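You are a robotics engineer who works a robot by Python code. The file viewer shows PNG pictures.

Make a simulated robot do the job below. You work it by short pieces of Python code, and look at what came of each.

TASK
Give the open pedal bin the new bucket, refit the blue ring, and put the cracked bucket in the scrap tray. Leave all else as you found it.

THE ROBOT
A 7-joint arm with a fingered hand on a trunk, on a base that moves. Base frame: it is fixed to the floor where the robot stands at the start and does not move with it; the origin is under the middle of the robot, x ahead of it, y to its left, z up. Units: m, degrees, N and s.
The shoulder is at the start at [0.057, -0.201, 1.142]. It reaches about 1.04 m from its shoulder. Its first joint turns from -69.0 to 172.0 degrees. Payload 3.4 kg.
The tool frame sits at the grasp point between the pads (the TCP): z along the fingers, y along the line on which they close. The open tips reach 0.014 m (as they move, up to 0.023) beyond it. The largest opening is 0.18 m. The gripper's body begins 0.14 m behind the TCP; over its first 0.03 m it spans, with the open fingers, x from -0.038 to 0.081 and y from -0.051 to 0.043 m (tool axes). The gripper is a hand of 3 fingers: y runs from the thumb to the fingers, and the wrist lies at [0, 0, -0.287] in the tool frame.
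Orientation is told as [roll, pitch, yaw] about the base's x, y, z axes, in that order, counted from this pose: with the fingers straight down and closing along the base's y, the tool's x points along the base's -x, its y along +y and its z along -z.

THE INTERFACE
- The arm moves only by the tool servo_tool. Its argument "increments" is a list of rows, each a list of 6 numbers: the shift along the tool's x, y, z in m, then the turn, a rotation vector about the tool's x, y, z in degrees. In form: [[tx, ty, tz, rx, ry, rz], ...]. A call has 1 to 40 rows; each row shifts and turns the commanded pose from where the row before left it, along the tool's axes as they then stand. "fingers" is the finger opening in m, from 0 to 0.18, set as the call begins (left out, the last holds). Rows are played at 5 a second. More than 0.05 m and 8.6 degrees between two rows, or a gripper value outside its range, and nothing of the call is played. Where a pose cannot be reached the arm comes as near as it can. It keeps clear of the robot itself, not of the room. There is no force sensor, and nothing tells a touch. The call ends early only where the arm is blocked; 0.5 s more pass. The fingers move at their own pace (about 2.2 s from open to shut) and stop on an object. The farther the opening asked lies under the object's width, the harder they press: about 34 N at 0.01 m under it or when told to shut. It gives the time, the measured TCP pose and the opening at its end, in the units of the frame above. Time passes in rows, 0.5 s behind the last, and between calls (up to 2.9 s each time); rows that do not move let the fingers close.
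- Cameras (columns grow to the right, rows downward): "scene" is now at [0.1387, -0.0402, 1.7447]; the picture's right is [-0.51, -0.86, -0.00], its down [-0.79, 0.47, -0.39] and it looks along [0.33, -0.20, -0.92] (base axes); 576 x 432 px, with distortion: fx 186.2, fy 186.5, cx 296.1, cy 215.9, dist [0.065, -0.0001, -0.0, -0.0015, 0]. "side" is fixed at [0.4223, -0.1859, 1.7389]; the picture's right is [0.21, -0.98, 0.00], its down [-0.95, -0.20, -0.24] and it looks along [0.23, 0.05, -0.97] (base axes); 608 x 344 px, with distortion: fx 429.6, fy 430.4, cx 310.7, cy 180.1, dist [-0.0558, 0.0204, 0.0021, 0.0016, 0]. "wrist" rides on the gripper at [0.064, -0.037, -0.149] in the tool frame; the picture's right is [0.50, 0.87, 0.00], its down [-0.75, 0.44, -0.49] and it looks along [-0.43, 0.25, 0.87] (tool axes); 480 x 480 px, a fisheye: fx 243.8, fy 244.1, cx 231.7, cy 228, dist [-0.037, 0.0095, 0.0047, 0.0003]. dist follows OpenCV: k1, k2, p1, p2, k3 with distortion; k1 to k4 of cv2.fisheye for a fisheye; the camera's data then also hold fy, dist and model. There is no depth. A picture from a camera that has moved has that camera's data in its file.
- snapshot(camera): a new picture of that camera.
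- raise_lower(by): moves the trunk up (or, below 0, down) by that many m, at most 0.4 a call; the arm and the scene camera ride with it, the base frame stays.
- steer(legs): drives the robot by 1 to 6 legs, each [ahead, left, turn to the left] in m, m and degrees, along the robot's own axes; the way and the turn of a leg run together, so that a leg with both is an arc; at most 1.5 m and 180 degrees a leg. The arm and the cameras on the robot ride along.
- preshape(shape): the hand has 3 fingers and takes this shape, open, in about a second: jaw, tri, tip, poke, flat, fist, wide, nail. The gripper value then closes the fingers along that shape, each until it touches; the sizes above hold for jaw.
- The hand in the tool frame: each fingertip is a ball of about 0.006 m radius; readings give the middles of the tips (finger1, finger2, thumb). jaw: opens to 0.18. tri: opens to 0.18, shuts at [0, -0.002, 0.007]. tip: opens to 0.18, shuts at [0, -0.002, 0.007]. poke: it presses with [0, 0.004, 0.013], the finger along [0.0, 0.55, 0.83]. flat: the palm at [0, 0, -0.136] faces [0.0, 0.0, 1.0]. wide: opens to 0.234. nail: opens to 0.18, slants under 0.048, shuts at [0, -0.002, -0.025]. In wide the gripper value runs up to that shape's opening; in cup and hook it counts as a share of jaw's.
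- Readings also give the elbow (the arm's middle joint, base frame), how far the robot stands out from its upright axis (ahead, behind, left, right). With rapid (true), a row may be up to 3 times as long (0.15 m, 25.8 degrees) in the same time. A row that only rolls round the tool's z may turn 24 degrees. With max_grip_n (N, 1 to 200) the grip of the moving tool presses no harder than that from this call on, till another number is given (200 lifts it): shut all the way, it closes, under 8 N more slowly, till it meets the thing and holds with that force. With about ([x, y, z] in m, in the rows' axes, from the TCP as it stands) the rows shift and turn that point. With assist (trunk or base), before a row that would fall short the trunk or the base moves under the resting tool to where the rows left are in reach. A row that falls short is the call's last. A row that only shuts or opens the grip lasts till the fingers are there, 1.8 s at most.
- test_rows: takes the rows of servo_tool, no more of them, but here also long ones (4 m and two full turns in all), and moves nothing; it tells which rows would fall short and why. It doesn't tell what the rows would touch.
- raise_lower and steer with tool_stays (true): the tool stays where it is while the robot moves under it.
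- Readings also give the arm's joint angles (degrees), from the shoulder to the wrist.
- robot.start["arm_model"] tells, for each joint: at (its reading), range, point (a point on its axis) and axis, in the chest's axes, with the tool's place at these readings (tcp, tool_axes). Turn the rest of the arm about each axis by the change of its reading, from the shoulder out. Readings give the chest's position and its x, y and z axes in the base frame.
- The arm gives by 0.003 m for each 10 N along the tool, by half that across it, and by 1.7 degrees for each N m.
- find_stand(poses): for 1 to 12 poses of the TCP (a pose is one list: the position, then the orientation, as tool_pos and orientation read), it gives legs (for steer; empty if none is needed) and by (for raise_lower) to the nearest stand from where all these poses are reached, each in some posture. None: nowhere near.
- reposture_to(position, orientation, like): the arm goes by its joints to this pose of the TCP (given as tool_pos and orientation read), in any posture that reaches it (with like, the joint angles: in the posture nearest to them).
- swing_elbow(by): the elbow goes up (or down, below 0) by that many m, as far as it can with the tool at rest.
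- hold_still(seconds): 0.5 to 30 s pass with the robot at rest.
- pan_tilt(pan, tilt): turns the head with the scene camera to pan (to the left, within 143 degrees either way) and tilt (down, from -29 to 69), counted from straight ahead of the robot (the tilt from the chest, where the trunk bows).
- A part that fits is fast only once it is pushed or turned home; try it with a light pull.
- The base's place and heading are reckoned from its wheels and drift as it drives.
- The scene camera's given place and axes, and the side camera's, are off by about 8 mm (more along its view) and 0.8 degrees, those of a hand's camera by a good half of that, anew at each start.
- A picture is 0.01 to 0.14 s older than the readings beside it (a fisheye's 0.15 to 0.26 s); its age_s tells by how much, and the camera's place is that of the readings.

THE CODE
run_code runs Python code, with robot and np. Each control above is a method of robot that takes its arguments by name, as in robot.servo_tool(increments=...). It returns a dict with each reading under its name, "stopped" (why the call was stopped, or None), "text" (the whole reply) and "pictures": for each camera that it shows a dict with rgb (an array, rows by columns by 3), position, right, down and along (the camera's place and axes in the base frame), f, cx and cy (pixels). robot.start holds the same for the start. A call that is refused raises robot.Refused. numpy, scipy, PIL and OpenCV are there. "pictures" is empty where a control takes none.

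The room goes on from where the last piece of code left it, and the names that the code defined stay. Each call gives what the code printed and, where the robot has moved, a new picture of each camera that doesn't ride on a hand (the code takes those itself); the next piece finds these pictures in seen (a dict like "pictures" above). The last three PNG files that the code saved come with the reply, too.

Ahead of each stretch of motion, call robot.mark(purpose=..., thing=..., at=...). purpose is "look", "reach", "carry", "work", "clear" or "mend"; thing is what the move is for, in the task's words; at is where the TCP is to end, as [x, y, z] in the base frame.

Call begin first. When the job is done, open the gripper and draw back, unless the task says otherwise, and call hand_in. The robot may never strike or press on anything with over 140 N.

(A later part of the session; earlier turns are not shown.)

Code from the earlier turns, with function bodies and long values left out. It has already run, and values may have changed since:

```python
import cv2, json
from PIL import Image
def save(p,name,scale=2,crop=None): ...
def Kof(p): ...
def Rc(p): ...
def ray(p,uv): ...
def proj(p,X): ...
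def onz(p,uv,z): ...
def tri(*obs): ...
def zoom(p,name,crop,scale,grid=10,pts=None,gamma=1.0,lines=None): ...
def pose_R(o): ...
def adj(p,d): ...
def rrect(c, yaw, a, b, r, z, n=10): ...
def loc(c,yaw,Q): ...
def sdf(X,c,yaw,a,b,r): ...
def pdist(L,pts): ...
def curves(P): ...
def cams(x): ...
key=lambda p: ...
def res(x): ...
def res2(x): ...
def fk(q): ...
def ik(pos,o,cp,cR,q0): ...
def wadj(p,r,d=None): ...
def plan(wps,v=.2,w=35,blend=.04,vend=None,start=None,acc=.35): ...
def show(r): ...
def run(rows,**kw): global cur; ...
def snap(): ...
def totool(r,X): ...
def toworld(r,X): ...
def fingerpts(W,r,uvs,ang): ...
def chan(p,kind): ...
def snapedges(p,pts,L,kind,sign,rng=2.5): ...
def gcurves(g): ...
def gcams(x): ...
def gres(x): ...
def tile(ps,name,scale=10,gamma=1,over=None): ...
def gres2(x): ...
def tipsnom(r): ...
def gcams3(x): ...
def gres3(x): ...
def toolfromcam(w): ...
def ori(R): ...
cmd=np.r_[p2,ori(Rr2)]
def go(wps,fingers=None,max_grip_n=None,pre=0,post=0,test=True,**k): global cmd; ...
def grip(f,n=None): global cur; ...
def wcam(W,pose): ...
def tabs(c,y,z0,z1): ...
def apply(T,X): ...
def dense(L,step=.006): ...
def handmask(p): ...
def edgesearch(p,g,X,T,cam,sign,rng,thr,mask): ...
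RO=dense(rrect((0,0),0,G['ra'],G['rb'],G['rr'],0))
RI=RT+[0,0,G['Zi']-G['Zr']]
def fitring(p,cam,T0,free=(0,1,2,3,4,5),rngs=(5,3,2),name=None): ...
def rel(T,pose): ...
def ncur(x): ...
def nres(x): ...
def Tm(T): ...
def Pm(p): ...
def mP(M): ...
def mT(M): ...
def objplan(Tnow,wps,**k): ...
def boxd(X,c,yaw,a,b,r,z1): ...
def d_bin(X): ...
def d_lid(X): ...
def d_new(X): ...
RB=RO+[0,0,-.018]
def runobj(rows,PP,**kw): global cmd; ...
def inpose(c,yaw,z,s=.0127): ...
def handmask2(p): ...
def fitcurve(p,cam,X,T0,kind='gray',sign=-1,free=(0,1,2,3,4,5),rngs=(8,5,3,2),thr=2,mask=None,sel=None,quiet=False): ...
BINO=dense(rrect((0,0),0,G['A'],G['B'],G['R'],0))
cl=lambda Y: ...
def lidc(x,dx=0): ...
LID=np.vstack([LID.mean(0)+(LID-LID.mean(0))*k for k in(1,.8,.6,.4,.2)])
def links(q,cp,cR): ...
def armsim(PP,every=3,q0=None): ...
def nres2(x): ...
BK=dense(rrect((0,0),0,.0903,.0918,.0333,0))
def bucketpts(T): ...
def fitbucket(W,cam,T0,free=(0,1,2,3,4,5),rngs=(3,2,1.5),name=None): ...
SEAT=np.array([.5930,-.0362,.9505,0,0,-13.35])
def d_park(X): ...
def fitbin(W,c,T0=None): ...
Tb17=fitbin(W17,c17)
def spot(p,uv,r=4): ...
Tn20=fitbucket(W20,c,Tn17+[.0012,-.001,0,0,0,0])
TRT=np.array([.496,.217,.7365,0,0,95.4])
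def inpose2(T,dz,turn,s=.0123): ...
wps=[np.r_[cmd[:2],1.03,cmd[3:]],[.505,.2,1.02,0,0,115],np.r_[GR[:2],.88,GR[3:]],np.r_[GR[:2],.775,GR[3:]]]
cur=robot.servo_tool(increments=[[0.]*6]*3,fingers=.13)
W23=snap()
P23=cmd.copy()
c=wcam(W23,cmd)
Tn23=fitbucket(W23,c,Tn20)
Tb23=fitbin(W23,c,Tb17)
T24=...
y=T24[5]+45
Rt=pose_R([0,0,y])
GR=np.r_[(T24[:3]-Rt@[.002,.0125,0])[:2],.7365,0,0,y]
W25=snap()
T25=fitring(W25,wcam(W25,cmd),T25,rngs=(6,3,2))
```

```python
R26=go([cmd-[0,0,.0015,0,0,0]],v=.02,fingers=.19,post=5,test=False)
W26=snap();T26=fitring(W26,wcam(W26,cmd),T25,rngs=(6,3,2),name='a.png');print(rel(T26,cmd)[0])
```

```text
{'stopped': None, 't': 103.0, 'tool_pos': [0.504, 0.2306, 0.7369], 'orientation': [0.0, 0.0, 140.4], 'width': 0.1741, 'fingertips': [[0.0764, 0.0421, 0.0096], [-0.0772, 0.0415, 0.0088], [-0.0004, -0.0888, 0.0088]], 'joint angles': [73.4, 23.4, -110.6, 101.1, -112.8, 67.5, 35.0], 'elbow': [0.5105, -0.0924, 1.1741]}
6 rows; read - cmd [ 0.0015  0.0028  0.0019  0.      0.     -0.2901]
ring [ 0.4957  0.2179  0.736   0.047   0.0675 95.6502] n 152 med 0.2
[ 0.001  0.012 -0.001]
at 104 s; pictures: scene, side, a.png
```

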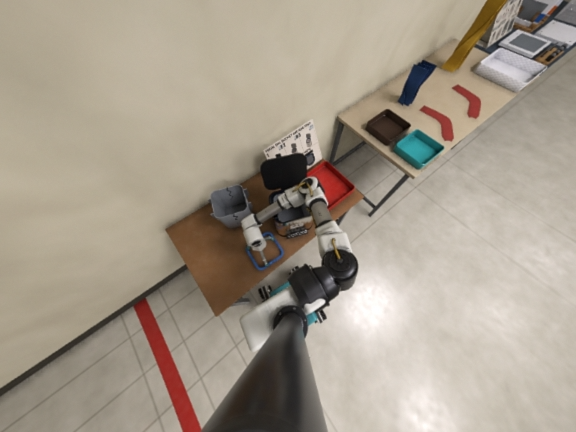

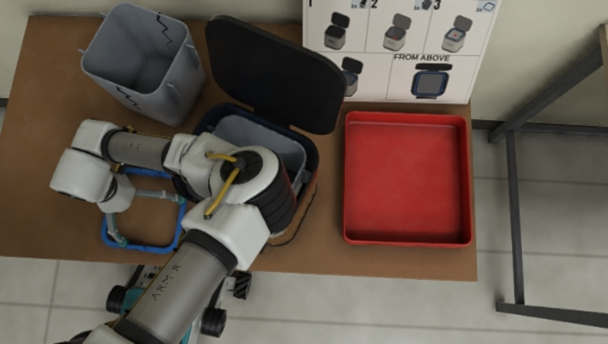

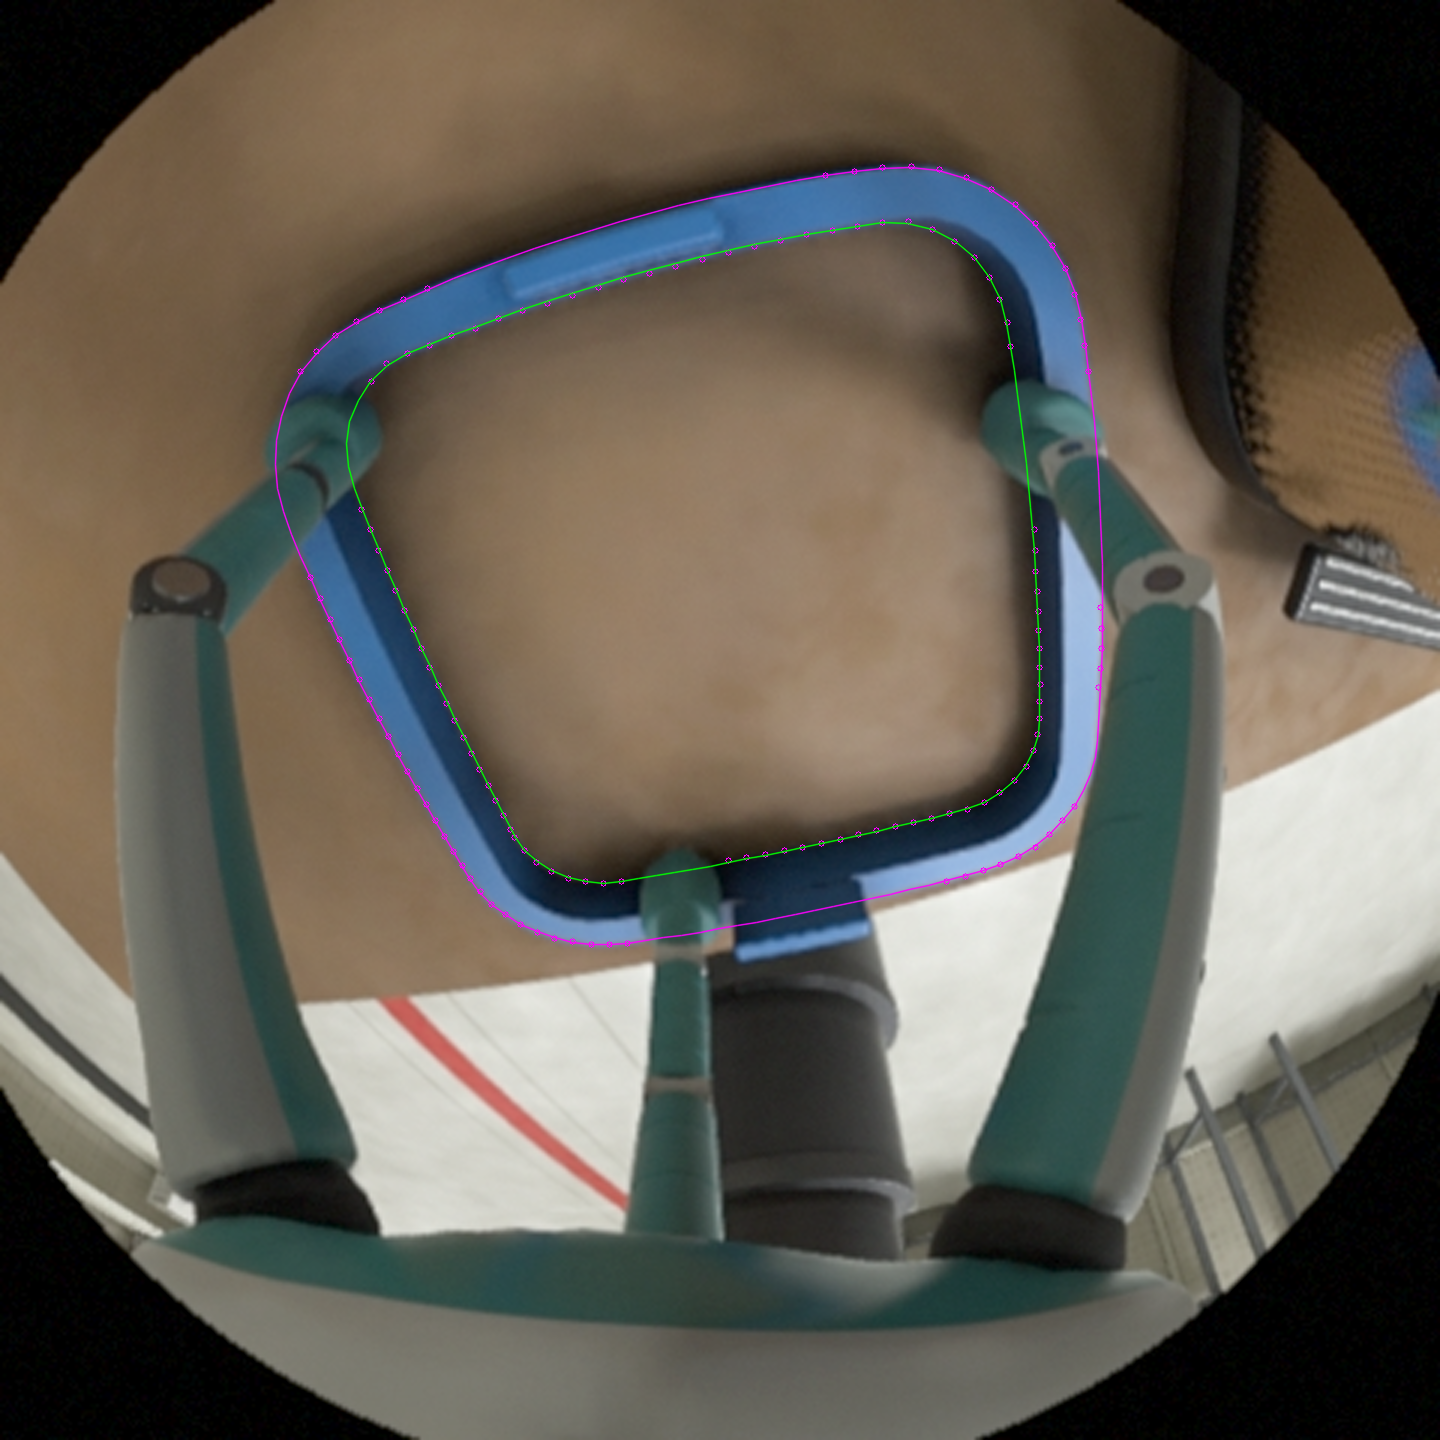

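```python
robot.mark(purpose='carry',thing='blue ring',at=[0.602,-0.045,0.95])
R27=go([cmd+[0,0,.025,0,0,0]],v=.05)
W27=snap();T27=fitring(W27,wcam(W27,cmd),T26+[0,0,.025,0,0,0],rngs=(6,3,2));print(rel(T27,cmd)[0])
zoom(W27,'a.png',(0,0,480,400),2,grid=0,gamma=.8)
wps=[[T27[0]-.005,T27[1]+.02,1.03,0,0,75],[SEAT[0]-.012,SEAT[1]+.06,1.035,0,0,SEAT[5]],[SEAT[0]-.001,SEAT[1],1.03,0,0,SEAT[5]],[SEAT[0],SEAT[1],.997,0,0,SEAT[5]]]
rows,Q,PP=objplan(T27,wps,v=.16,w=38,blend=[.05,.05,.015],acc=.25);print(len(rows))
for q in Q[::2]:
    X=apply(q,np.vstack([RO,RB]));print(q[[0,1,2,5]],round(np.linalg.norm(X[:,None]-LID,axis=2).min(),3),round(d_bin(X),3),round(d_park(X),3))
```

```text
{'stopped': None, 't': 105.7, 'tool_pos': [0.5021, 0.2303, 0.7612], 'orientation': [0.0, -0.2, 140.4], 'width': 0.172, 'fingertips': [[0.0757, 0.0455, 0.0074], [-0.0778, 0.0452, 0.0089], [0.0, -0.086, 0.0087]], 'joint angles': [75.3, 24.3, -109.4, 103.7, -111.2, 69.3, 35.5], 'elbow': [0.5135, -0.0989, 1.1856]}
4 rows; read - cmd [-0.0004  0.0025  0.0012  0.     -0.2    -0.2901]
ring [ 0.4934  0.2159  0.7615  0.167   0.6194 95.4846] n 153 med 0.21
[ 0.0005  0.0151 -0.0015]
29
[ 0.4934  0.2159  0.7615 95.4846] 0.279 0.031 0.105
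[ 0.4929  0.2178  0.787  93.5418] 0.26 0.031 0.107
[ 0.4919  0.2219  0.8428 89.2831] 0.224 0.031 0.111
[ 0.4908  0.2263  0.902  84.7624] 0.195 0.032 0.114
[ 0.4897  0.2307  0.9613 80.2418] 0.181 0.033 0.118
[ 0.4909  0.2296  1.0164 73.8836] 0.18 0.04 0.127
[ 0.5024  0.2037  1.0308 61.5904] 0.168 0.042 0.115
[ 0.5156  0.1735  1.0315 49.0057] 0.139 0.042 0.101
[ 0.5288  0.1433  1.0322 36.421 ] 0.099 0.043 0.101
[ 0.542   0.1131  1.0329 23.8363] 0.071 0.044 0.109
[ 0.5552  0.0828  1.0336 11.2516] 0.058 0.045 0.104
[ 0.5684  0.0526  1.0343 -1.3331] 0.046 0.045 0.101
[  0.582    0.0153   1.034  -12.3569] 0.035 0.045 0.116
[  0.5913  -0.0318   1.0273 -13.35  ] 0.015 0.038 0.143
[  0.5929  -0.0362   1.0018 -13.35  ] 0.003 0.013 0.135
at 106 s; pictures: scene, side, a.png
```

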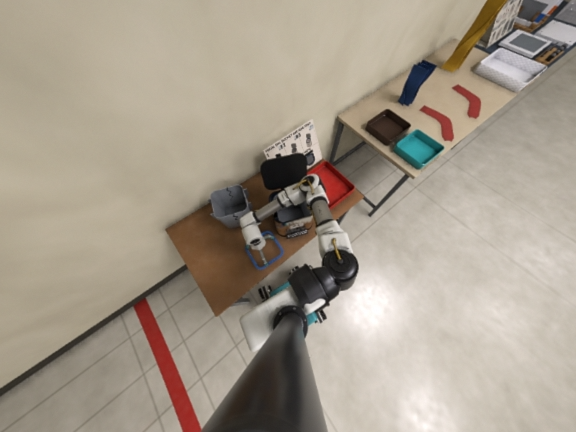

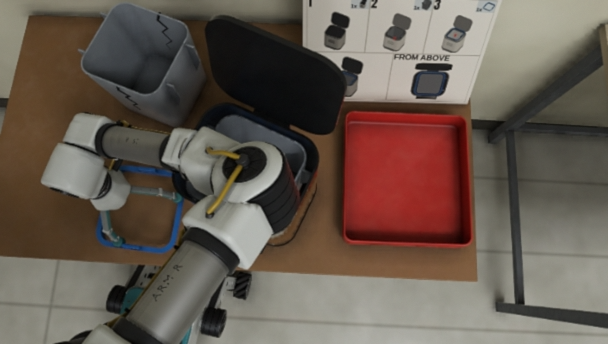

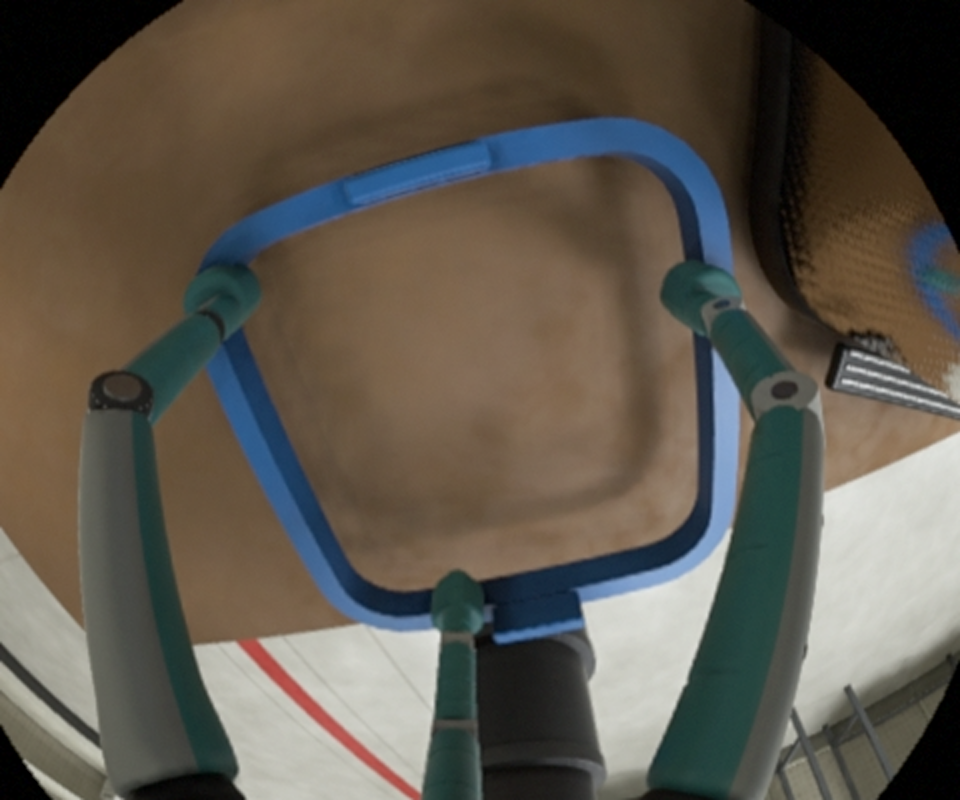

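```python
wps=[[T27[0]-.005,T27[1]+.02,1.03,0,0,75],[SEAT[0]-.012,SEAT[1]+.06,1.035,0,0,SEAT[5]],[SEAT[0]-.005,SEAT[1]+.001,1.03,0,0,SEAT[5]],[SEAT[0]-.004,SEAT[1]+.001,1.005,0,0,SEAT[5]]]
rows,Q,PP=objplan(T27,wps,v=.16,w=38,blend=[.05,.05,.015],acc=.25)
R28=runobj(rows+[[0.]*6],PP)
W28=snap();c28=wcam(W28,cmd);T28=fitring(W28,c28,Q[-1],rngs=(8,5,3,2));print(rel(T28,cmd)[0])
zoom(W28,'a.png',(0,0,480,400),3,grid=0,gamma=.6,lines=[proj(c28,apply(Tn23,cl(BK))),proj(c28,apply(Tb23,cl(BINO)))])
```

```text
{'stopped': None, 't': 114.8, 'tool_pos': [0.5962, -0.0483, 1.0011], 'orientation': [-0.4, -0.3, 31.9], 'width': 0.1717, 'fingertips': [[0.079, 0.0449, 0.0076], [-0.0775, 0.0448, 0.008], [-0.0003, -0.0846, 0.0099]], 'joint angles': [95.9, 65.9, -96.6, 108.3, -89.4, 87.3, 100.5], 'elbow': [0.3521, -0.3072, 1.3041]}
30 rows; read - cmd [-0.0012 -0.0006 -0.0026  0.1572  0.0179  0.0421]
ring [  0.5869  -0.0351   1.0047   0.1658   0.4277 -12.4977] n 139 med 0.2
[ 0.0022  0.0162 -0.0012]
at 115 s; pictures: scene, side, a.png
```

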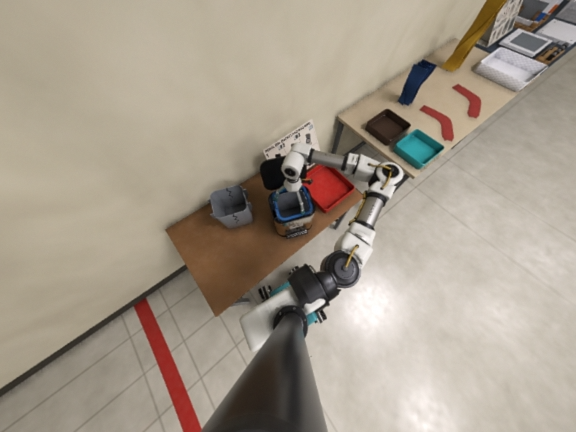

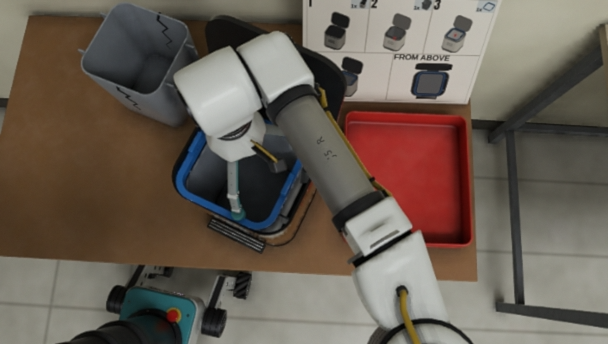

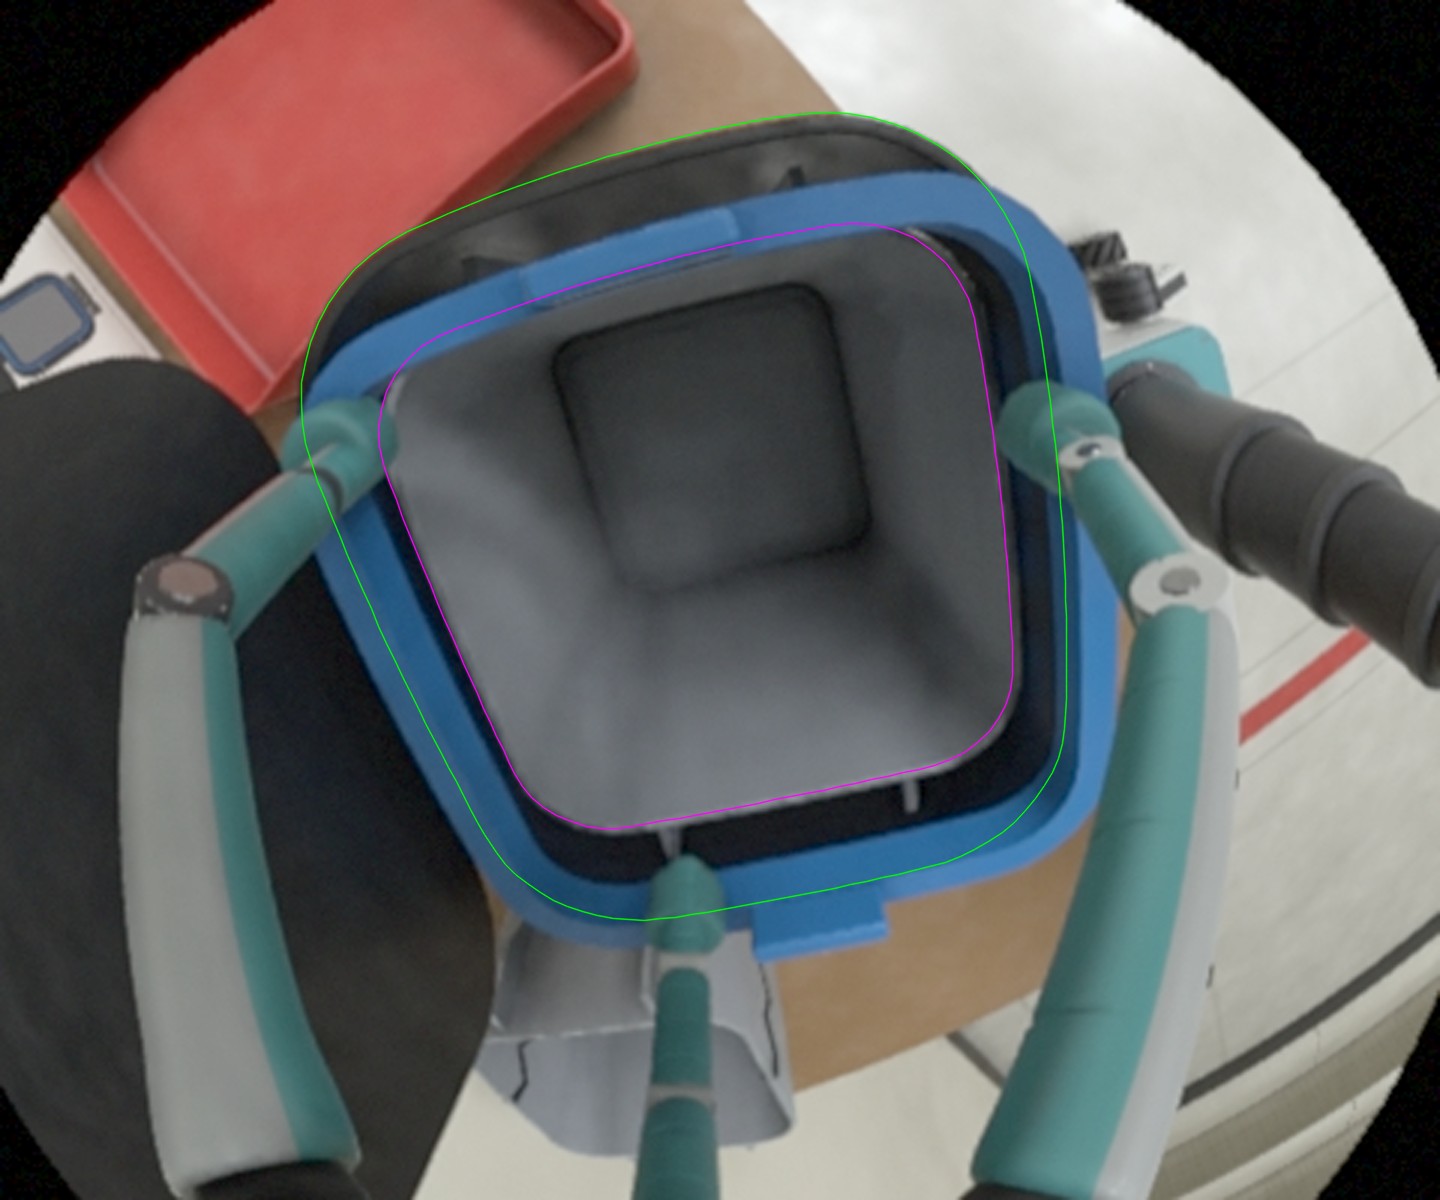

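```python
def bluemask(W): return handmask2(W)|(cv2.dilate((chan(W,'blue')>35).astype(np.uint8),np.ones((7,7)))>0)
Tn28,q=fitcurve(W28,c28,BK,Tn23,sign=-1,mask=bluemask(W28),free=(0,1,2,5),rngs=(4,3,2))
Tb28,q2=fitcurve(W28,c28,BINO,Tb23,sign=1,mask=bluemask(W28),free=(0,1),rngs=(4,3,2))
print(Tn23,Tb23,T28)
zoom(W28,'a.png',(80,20,400,330),4,grid=0,gamma=.6,pts=np.vstack([q,q2]),lines=[proj(c28,apply(Tn28,cl(BK))),proj(c28,apply(T28,cl(RO))),proj(c28,apply(T28,cl(RI)))])
```

```text
[  0.5936  -0.0331   0.9488  -0.0226   0.3931 -13.372 ] n 63 med 0.18
[  0.594   -0.0359   0.9702   0.       0.     -13.1258] n 31 med 0.17
[  0.5935  -0.0363   0.9489  -0.0226   0.3931 -13.3709] [  0.5932  -0.0361   0.9702   0.       0.     -13.1258] [  0.5869  -0.0351   1.0047   0.1658   0.4277 -12.4977]
at 115 s; pictures: a.png
```

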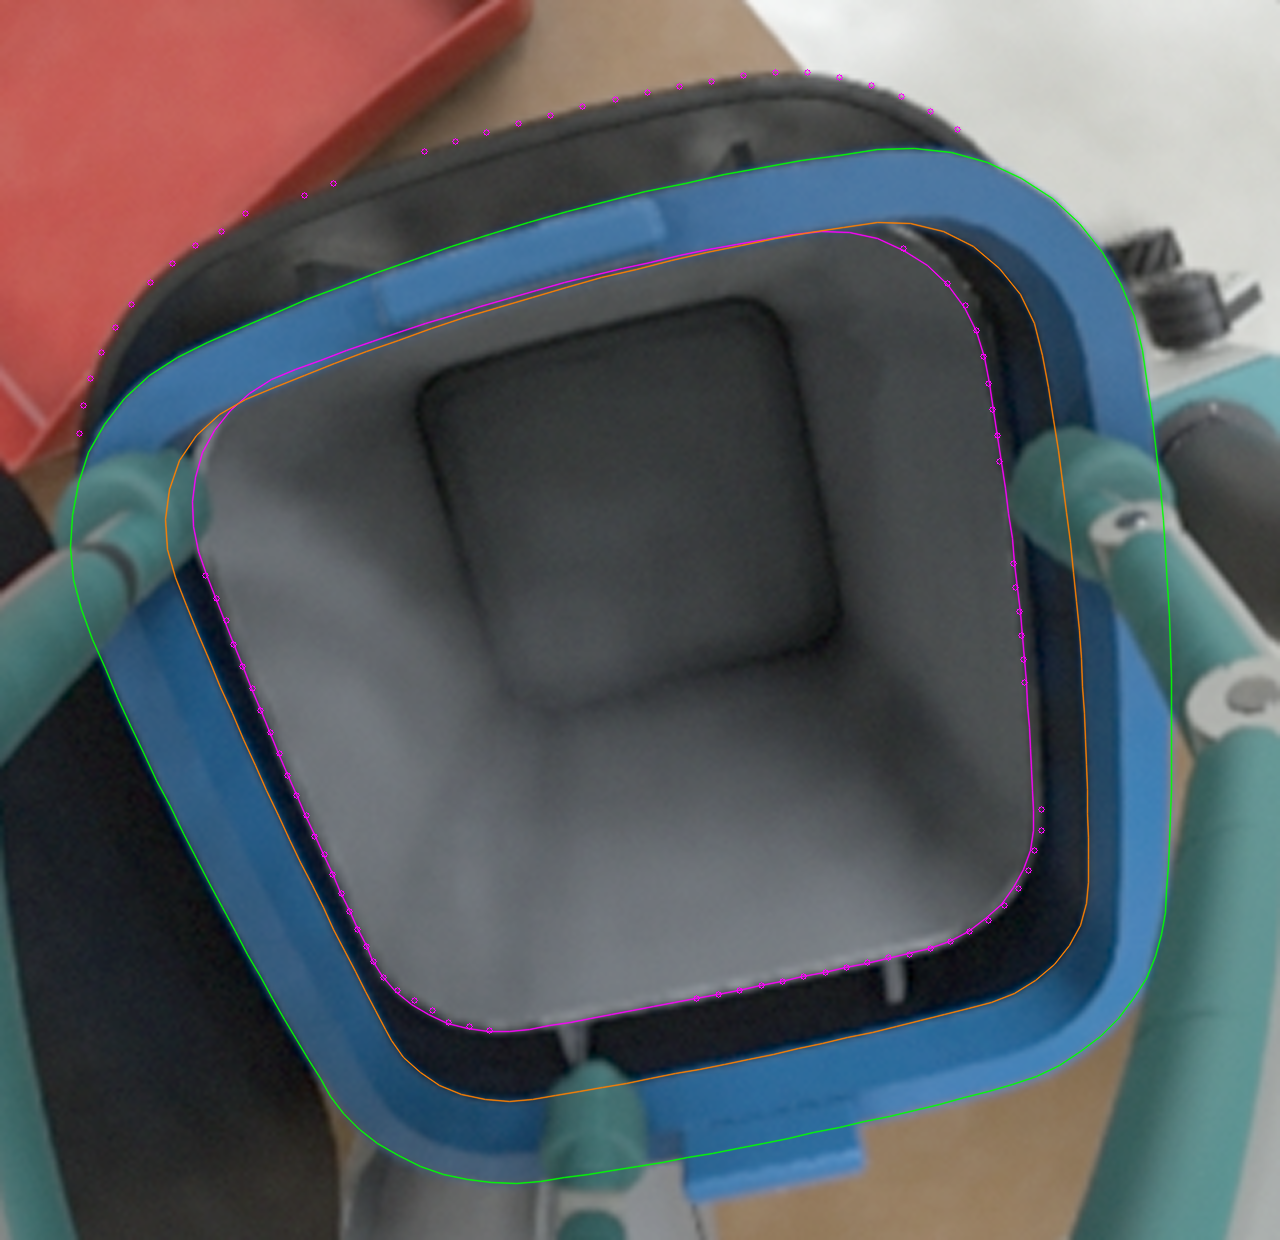

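```python
_chan=chan
def chan(p,kind):
    if kind=='log': return 60*np.log(_chan(p,'gray')+4)
    return _chan(p,kind)
Tn28,q=fitcurve(W28,c28,BK,Tn23*[1,1,1,0,0,1]+[0,0,.003,0,0,0],kind='log',sign=-1,mask=bluemask(W28),free=(0,1,2,5),rngs=(4,3,2))
Tb28,q2=fitcurve(W28,c28,BINO,Tb23+[0,0,.003,0,0,0],kind='log',sign=1,mask=bluemask(W28),free=(0,1),rngs=(4,3,2))
c=wcam(W23,P23);t,_=fitcurve(W23,c,BK,Tn23*[1,1,1,0,0,1],kind='log',sign=-1,mask=handmask2(W23),free=(0,1,2,5),rngs=(4,3,2))
zoom(W28,'a.png',(80,20,400,330),4,grid=0,gamma=.5,pts=np.vstack([q,q2]),lines=[proj(c28,apply(Tn28,cl(BK)))])
```

```text
[  0.5913  -0.0352   0.953    0.       0.     -13.6963] n 61 med 0.19
[  0.5935  -0.0346   0.9732   0.       0.     -13.1258] n 31 med 0.17
[  0.5932  -0.0364   0.9495  -0.       0.     -13.4414] n 78 med 0.28
at 115 s; pictures: a.png
```

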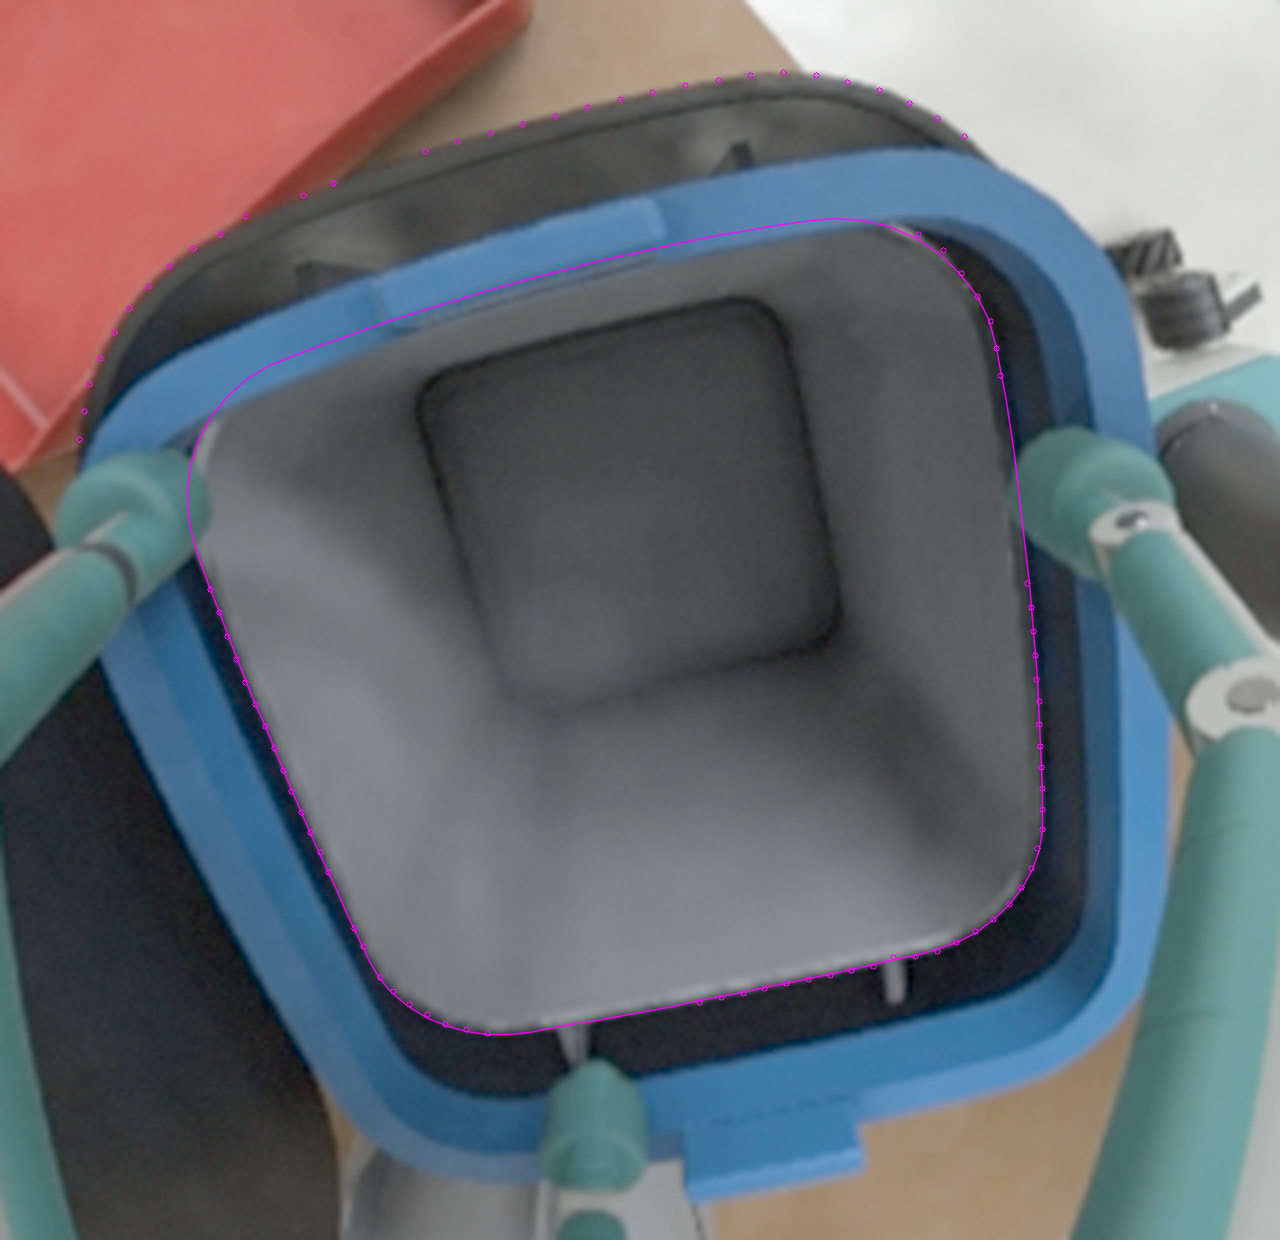

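```python
rows,Q,PP=objplan(T28,[[.5924,-.0353,.999,0,0,-13.4],[.5924,-.0353,.975,0,0,-13.4]],v=.025,w=10,blend=.003)
R29=runobj(rows+[[0.]*6],PP)
W29=snap();c29=wcam(W29,cmd);T29=fitring(W29,c29,Q[-1],rngs=(8,5,3,2));print(rel(T29,cmd)[0])
Tb29,q2=fitcurve(W29,c29,BINO,Tb28,kind='log',sign=1,mask=bluemask(W29),free=(0,1,2,5),rngs=(4,3,2),sel=~(BINO[:,0]>.07))
zoom(W29,'a.png',(40,0,440,360),3,grid=0,gamma=.5,pts=q2,lines=[proj(c29,apply(np.r_[.5924,-.0353,.952,0,0,-13.4],cl(BK)))])
```

```text
{'stopped': None, 't': 119.5, 'tool_pos': [0.6017, -0.0488, 0.9722], 'orientation': [-0.8, -0.6, 31.1], 'width': 0.1725, 'fingertips': [[0.0791, 0.0461, 0.0082], [-0.0775, 0.0448, 0.008], [-0.0003, -0.0846, 0.0099]], 'joint angles': [93.0, 65.3, -97.5, 107.6, -91.9, 84.2, 101.5], 'elbow': [0.3547, -0.3055, 1.2977]}
8 rows; read - cmd [-0.001  -0.0007 -0.0019  0.1748 -0.0923  0.1408]
ring [  0.5921  -0.035    0.9752  -0.0402  -0.325  -13.4642] n 136 med 0.18
[ 0.0023  0.0166 -0.0014]
[  0.5932  -0.0358   0.9708   0.       0.     -13.5097] n 39 med 0.17
at 120 s; pictures: scene, side, a.png
```

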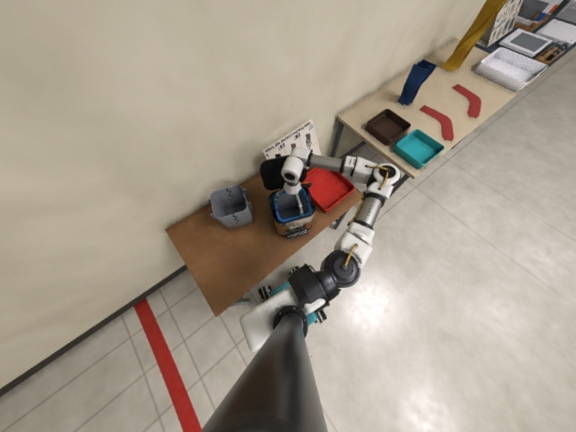

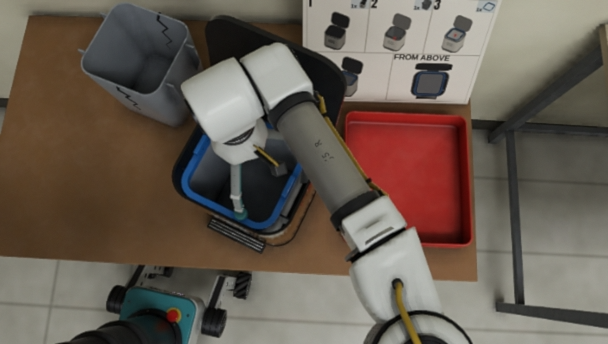

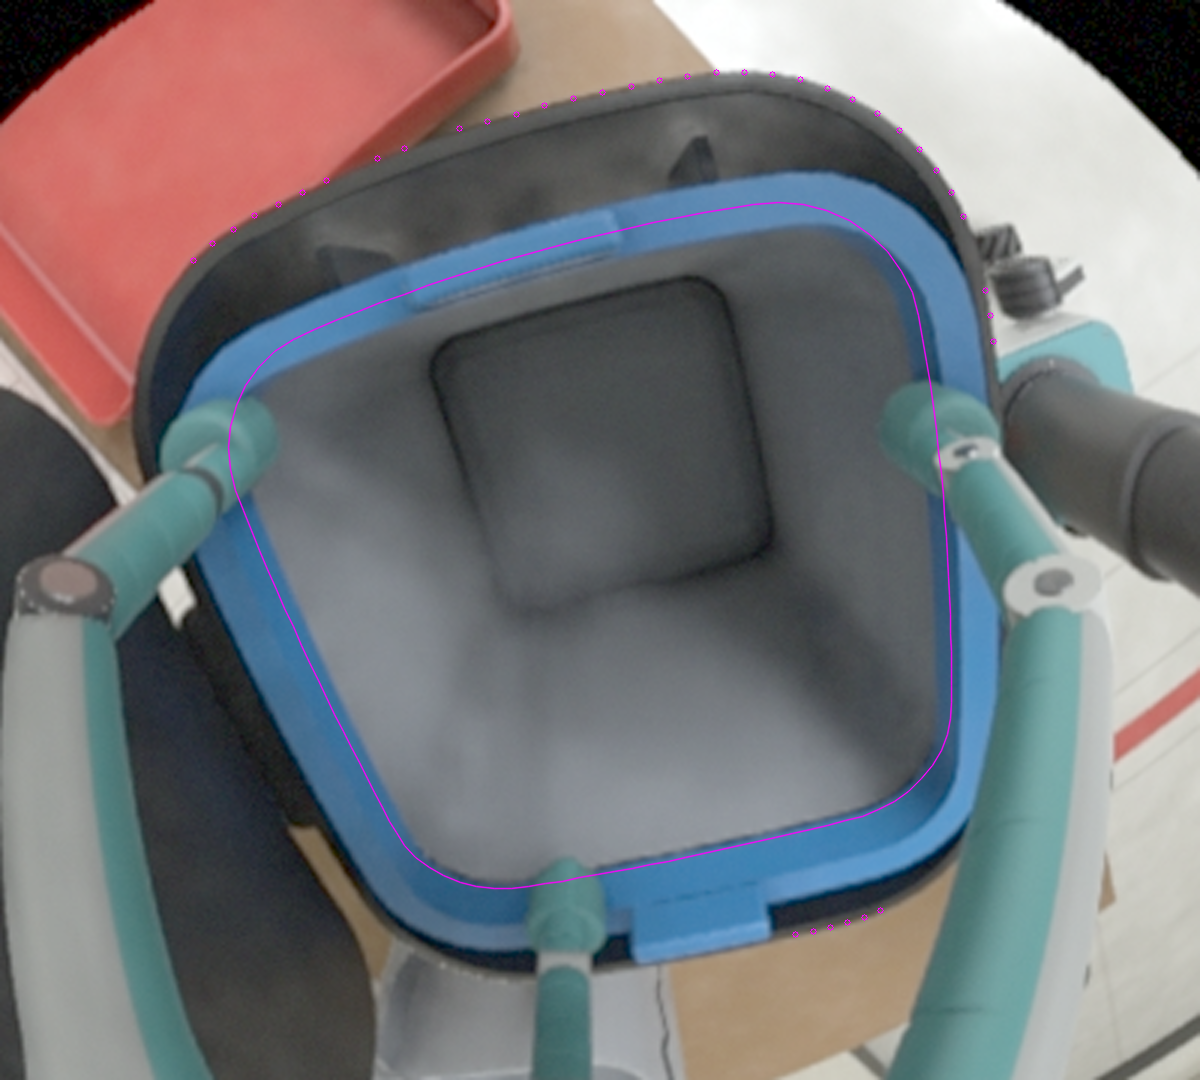

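```python
robot.mark(purpose='work',thing='blue ring',at=[0.6035,-0.049,0.947])
a=cmd+[.0009,-.0007,-.002,0,0,0];b=a+[0,0,-.0245,0,0,0]
R30=go([a,b],v=.02,blend=.001,post=1,test=False)
W30=snap();c30=wcam(W30,cmd);T30=fitring(W30,c30,T29+[.0009,-.0007,-.0265,0,0,0],rngs=(8,5,3,2));print(rel(T30,cmd)[0])
def fitbin2(W,c,T0): return fitcurve(W,c,BINO,T0,kind='log',sign=1,mask=bluemask(W),free=(0,1,2,5),rngs=(8,5,3,2),sel=~(BINO[:,0]>.07))[0]
Tb30=fitbin2(W30,c30,Tb29);print('ring - bin',T30-Tb30)
zoom(W30,'a.png',(20,0,440,380),3,grid=0,gamma=.5,lines=[proj(c30,apply(Tb30,cl(BINO)))])
```

```text
{'stopped': None, 't': 122.3, 'tool_pos': [0.6025, -0.0487, 0.9487], 'orientation': [-1.0, -0.4, 31.0], 'width': 0.1729, 'fingertips': [[0.0791, 0.0461, 0.0082], [-0.0775, 0.0448, 0.008], [-0.0003, -0.0846, 0.0099]], 'joint angles': [90.7, 64.7, -98.2, 106.7, -93.7, 82.0, 101.5], 'elbow': [0.3624, -0.3018, 1.2924]}
8 rows; read - cmd [-0.0011  0.0001  0.0011 -0.0252  0.1077  0.0408]
ring [  0.5932  -0.036    0.9486   0.048   -0.1562 -13.3941] n 136 med 0.2
[ 0.0023  0.0163 -0.0014]
[  0.5932  -0.0357   0.9684   0.       0.     -13.3739] n 46 med 0.18
ring - bin [-0.     -0.0003 -0.0198  0.048  -0.1562 -0.0202]
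at 123 s; pictures: scene, side, a.png
```

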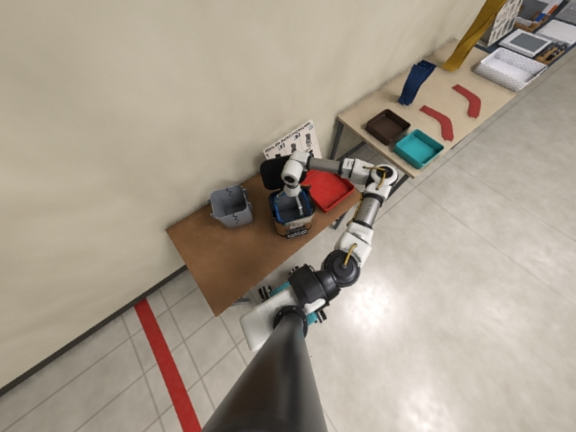

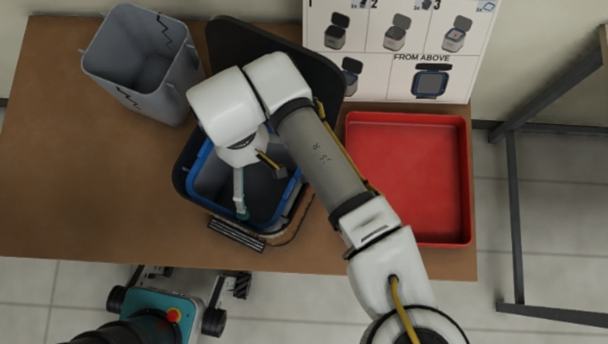

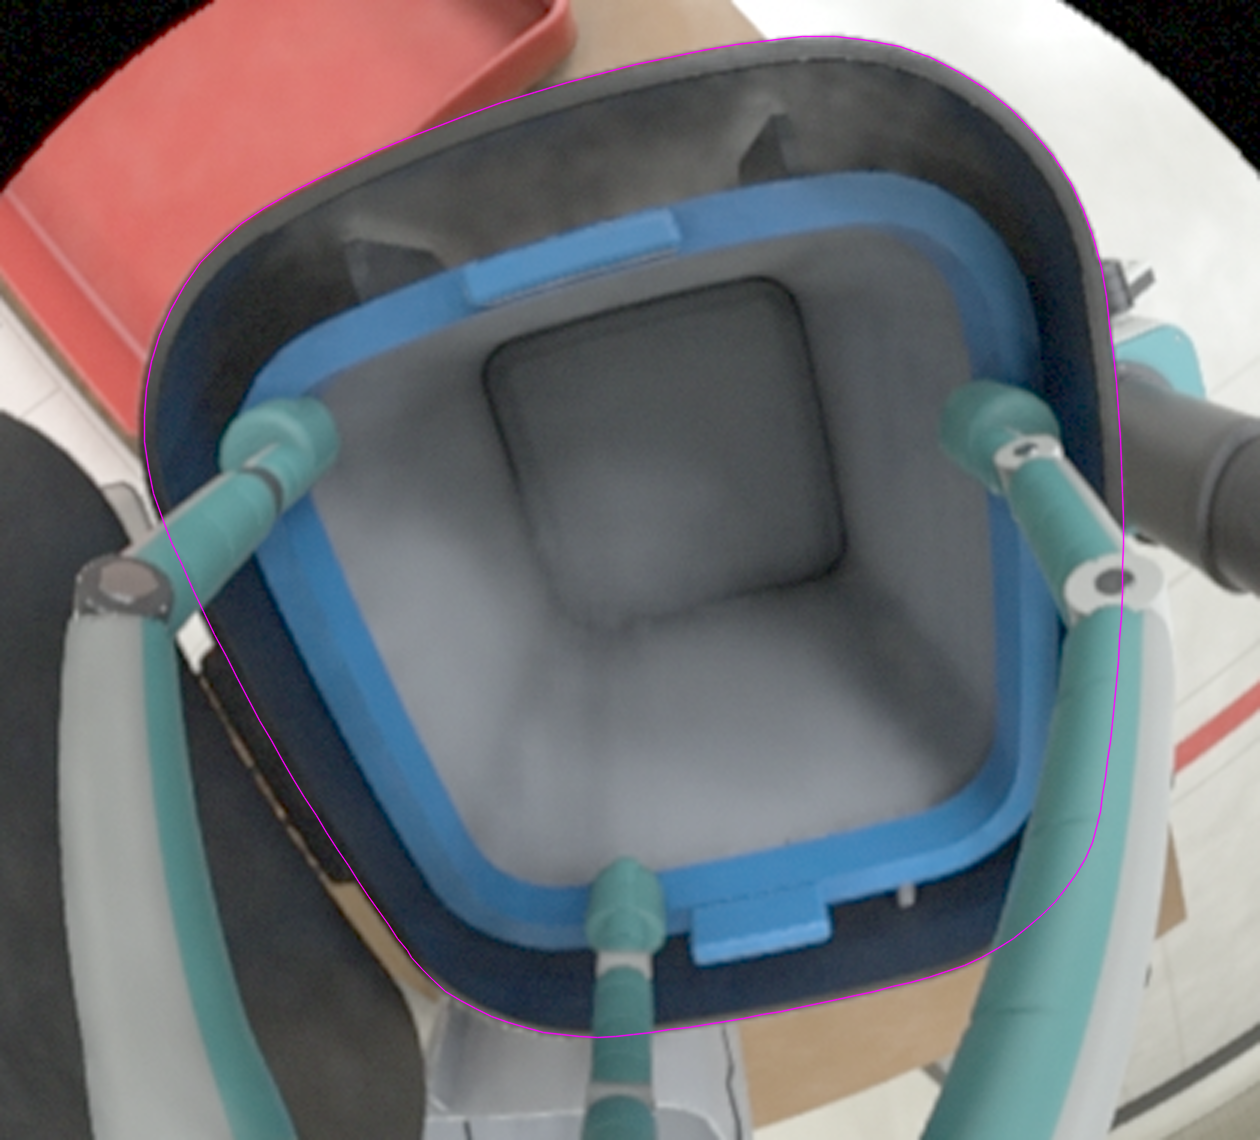

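```python
Z30=cmd.copy()
R31=go([Z30-[0,0,.005,0,0,0]],v=.015,post=1,test=False)
W31=snap();T31=fitring(W31,c30,T30);Tb31=fitbin2(W31,c30,Tb30);print('pressed: ring - bin',T31-Tb31)
R32=go([Z30+[0,0,.0055,0,0,0]],v=.015,post=1,test=False)
W32=snap();T32=fitring(W32,c30,T31);Tb32=fitbin2(W32,c30,Tb30);print('pulled: ring - bin',T32-Tb32)
def shift(A,B,box):
    x0,y0,x1,y1=box;a=chan(A,'log')[y0:y1,x0:x1].astype(np.float32);b=chan(B,'log')[y0:y1,x0:x1].astype(np.float32)
    M=np.eye(2,3,dtype=np.float32);_,M=cv2.findTransformECC(a,b,M,cv2.MOTION_TRANSLATION,(3,100,1e-6),None,1);return M[:,2]
for nm,box in dict(ribL=(128,72,160,90),ribR=(260,32,290,54),binrim=(280,8,370,45),tab=(240,305,305,325),floor=(175,85,310,200)).items():
    print(nm,shift(W30,W31,box),shift(W31,W32,box))
a=np.hstack([W[ 'rgb'][0:130,110:340] for W in(W31,W32)]);Image.fromarray(cv2.resize((255*(a/255.)**.5).astype(np.uint8),None,fx=4,fy=4,interpolation=cv2.INTER_CUBIC)).save('a.png')
```

```text
{'stopped': None, 't': 125.5, 'tool_pos': [0.6026, -0.0485, 0.9485], 'orientation': [-0.9, -0.6, 30.9], 'width': 0.172, 'fingertips': [[0.079, 0.045, 0.0079], [-0.0775, 0.0448, 0.008], [-0.0003, -0.0846, 0.0099]], 'joint angles': [90.5, 64.6, -98.1, 106.6, -93.8, 81.9, 101.5], 'elbow': [0.3611, -0.302, 1.2892]}
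3 rows; read - cmd [-0.001   0.0003  0.0059  0.0748 -0.0923 -0.0592]
ring [  0.5933  -0.0362   0.9488   0.027   -0.0331 -13.3653] n 139 med 0.2
[  0.5929  -0.036    0.9686   0.       0.     -13.3205] n 45 med 0.19
pressed: ring - bin [ 0.0004 -0.0002 -0.0198  0.027  -0.0331 -0.0448]
{'stopped': None, 't': 128.2, 'tool_pos': [0.6017, -0.0479, 0.9523], 'orientation': [-0.7, -0.6, 31.0], 'width': 0.172, 'fingertips': [[0.0792, 0.0457, 0.0075], [-0.0775, 0.0448, 0.008], [-0.0003, -0.0846, 0.0099]], 'joint angles': [93.1, 64.9, -100.1, 107.3, -92.7, 81.6, 101.7], 'elbow': [0.3577, -0.3041, 1.2928]}
5 rows; read - cmd [-0.0019  0.0009 -0.0008  0.2748 -0.0923  0.0408]
ring [  0.5934  -0.0358   0.9488   0.0627   0.0286 -13.5315] n 137 med 0.2
[  0.5938  -0.0367   0.9651   0.       0.     -13.4948] n 45 med 0.25
pulled: ring - bin [-0.0004  0.0009 -0.0164  0.0627  0.0286 -0.0368]
ribL [-0.3656 -0.2079] [-0.8682  0.2506]
ribR [ 0.0839 -0.6473] [-2.9522  1.7999]
binrim [ 0.3629 -0.3293] [-3.2707  1.4273]
tab [-0.2071  0.121 ] [-0.1138  0.3911]
floor [ 0.0965 -0.3424] [-1.2618 -0.374 ]
at 129 s; pictures: scene, side, a.png
```

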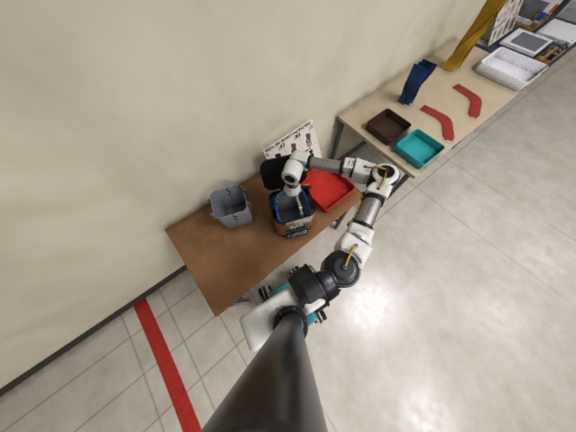

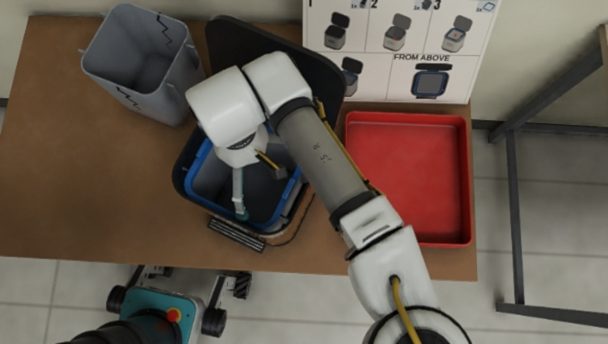

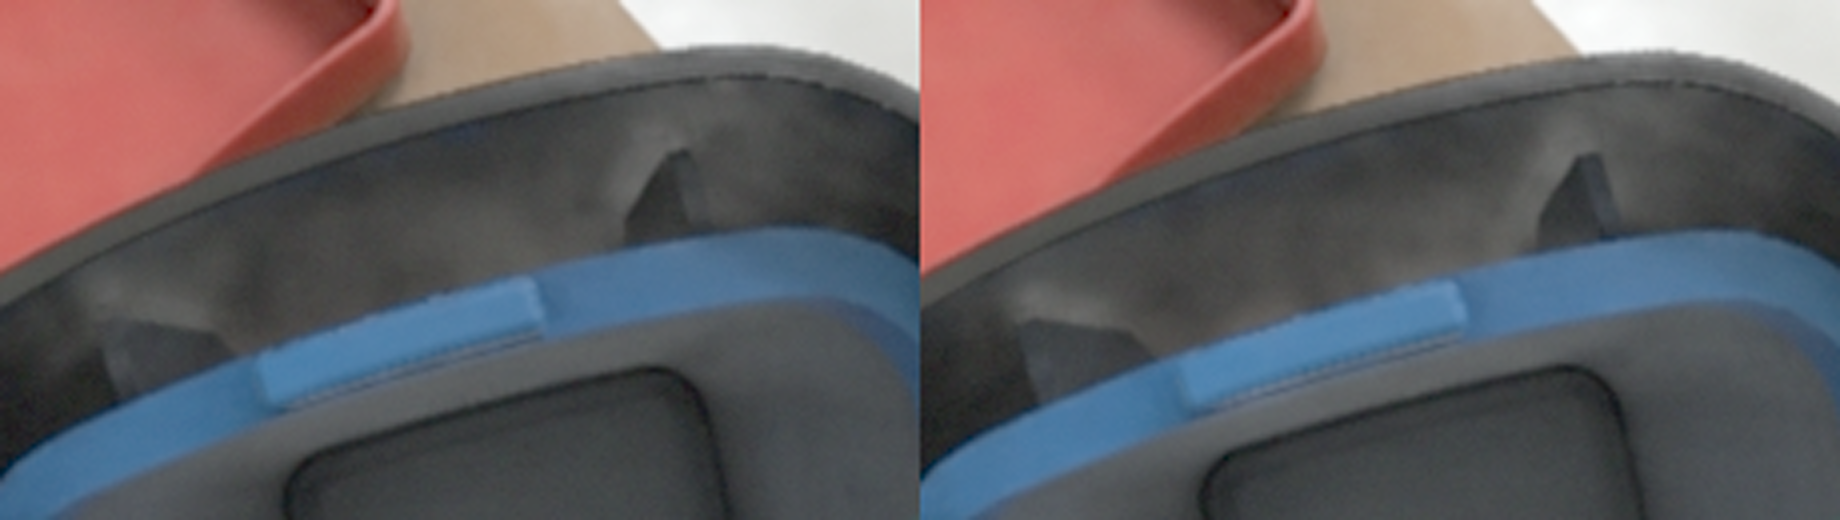

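```python
R33=go([Z30+[0,0,.024,0,0,0]],v=.04,test=False)
R34=go([Z30-[0,0,.005,0,0,0]],v=.022,post=1,test=False)
W34=snap();T34=fitring(W34,c30,T31);Tb34=fitbin2(W34,c30,Tb30);print('pressed: ring - bin',T34-Tb34)
zoom(W34,'a.png',(20,0,440,380),2,grid=0,gamma=.5)
```

```text
{'stopped': None, 't': 131.8, 'tool_pos': [0.6023, -0.0467, 0.9697], 'orientation': [-0.7, -0.6, 31.0], 'width': 0.172, 'fingertips': [[0.0792, 0.0457, 0.0075], [-0.0775, 0.0448, 0.008], [-0.0003, -0.0846, 0.0099]], 'joint angles': [94.4, 65.1, -99.2, 107.5, -91.5, 83.5, 101.5], 'elbow': [0.3579, -0.3018, 1.298]}
3 rows; read - cmd [-0.0013  0.0021 -0.0019  0.2748 -0.0923  0.0408]
{'stopped': None, 't': 133.7, 'tool_pos': [0.6032, -0.0484, 0.9492], 'orientation': [-1.0, -0.5, 31.0], 'width': 0.1719, 'fingertips': [[0.0792, 0.0457, 0.0075], [-0.0775, 0.0448, 0.008], [-0.0003, -0.0846, 0.0099]], 'joint angles': [92.2, 64.6, -99.7, 106.7, -93.2, 81.6, 101.5], 'elbow': [0.3593, -0.3021, 1.292]}
8 rows; read - cmd [-0.0004  0.0004  0.0066 -0.0252  0.0077  0.0408]
ring [  0.593   -0.0358   0.9488   0.0481  -0.0672 -13.3146] n 139 med 0.2
[  0.5928  -0.0358   0.9687   0.       0.     -13.3014] n 46 med 0.2
pressed: ring - bin [ 0.0002 -0.0001 -0.0199  0.0481 -0.0672 -0.0132]
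at 134 s; pictures: scene, side, a.png
```

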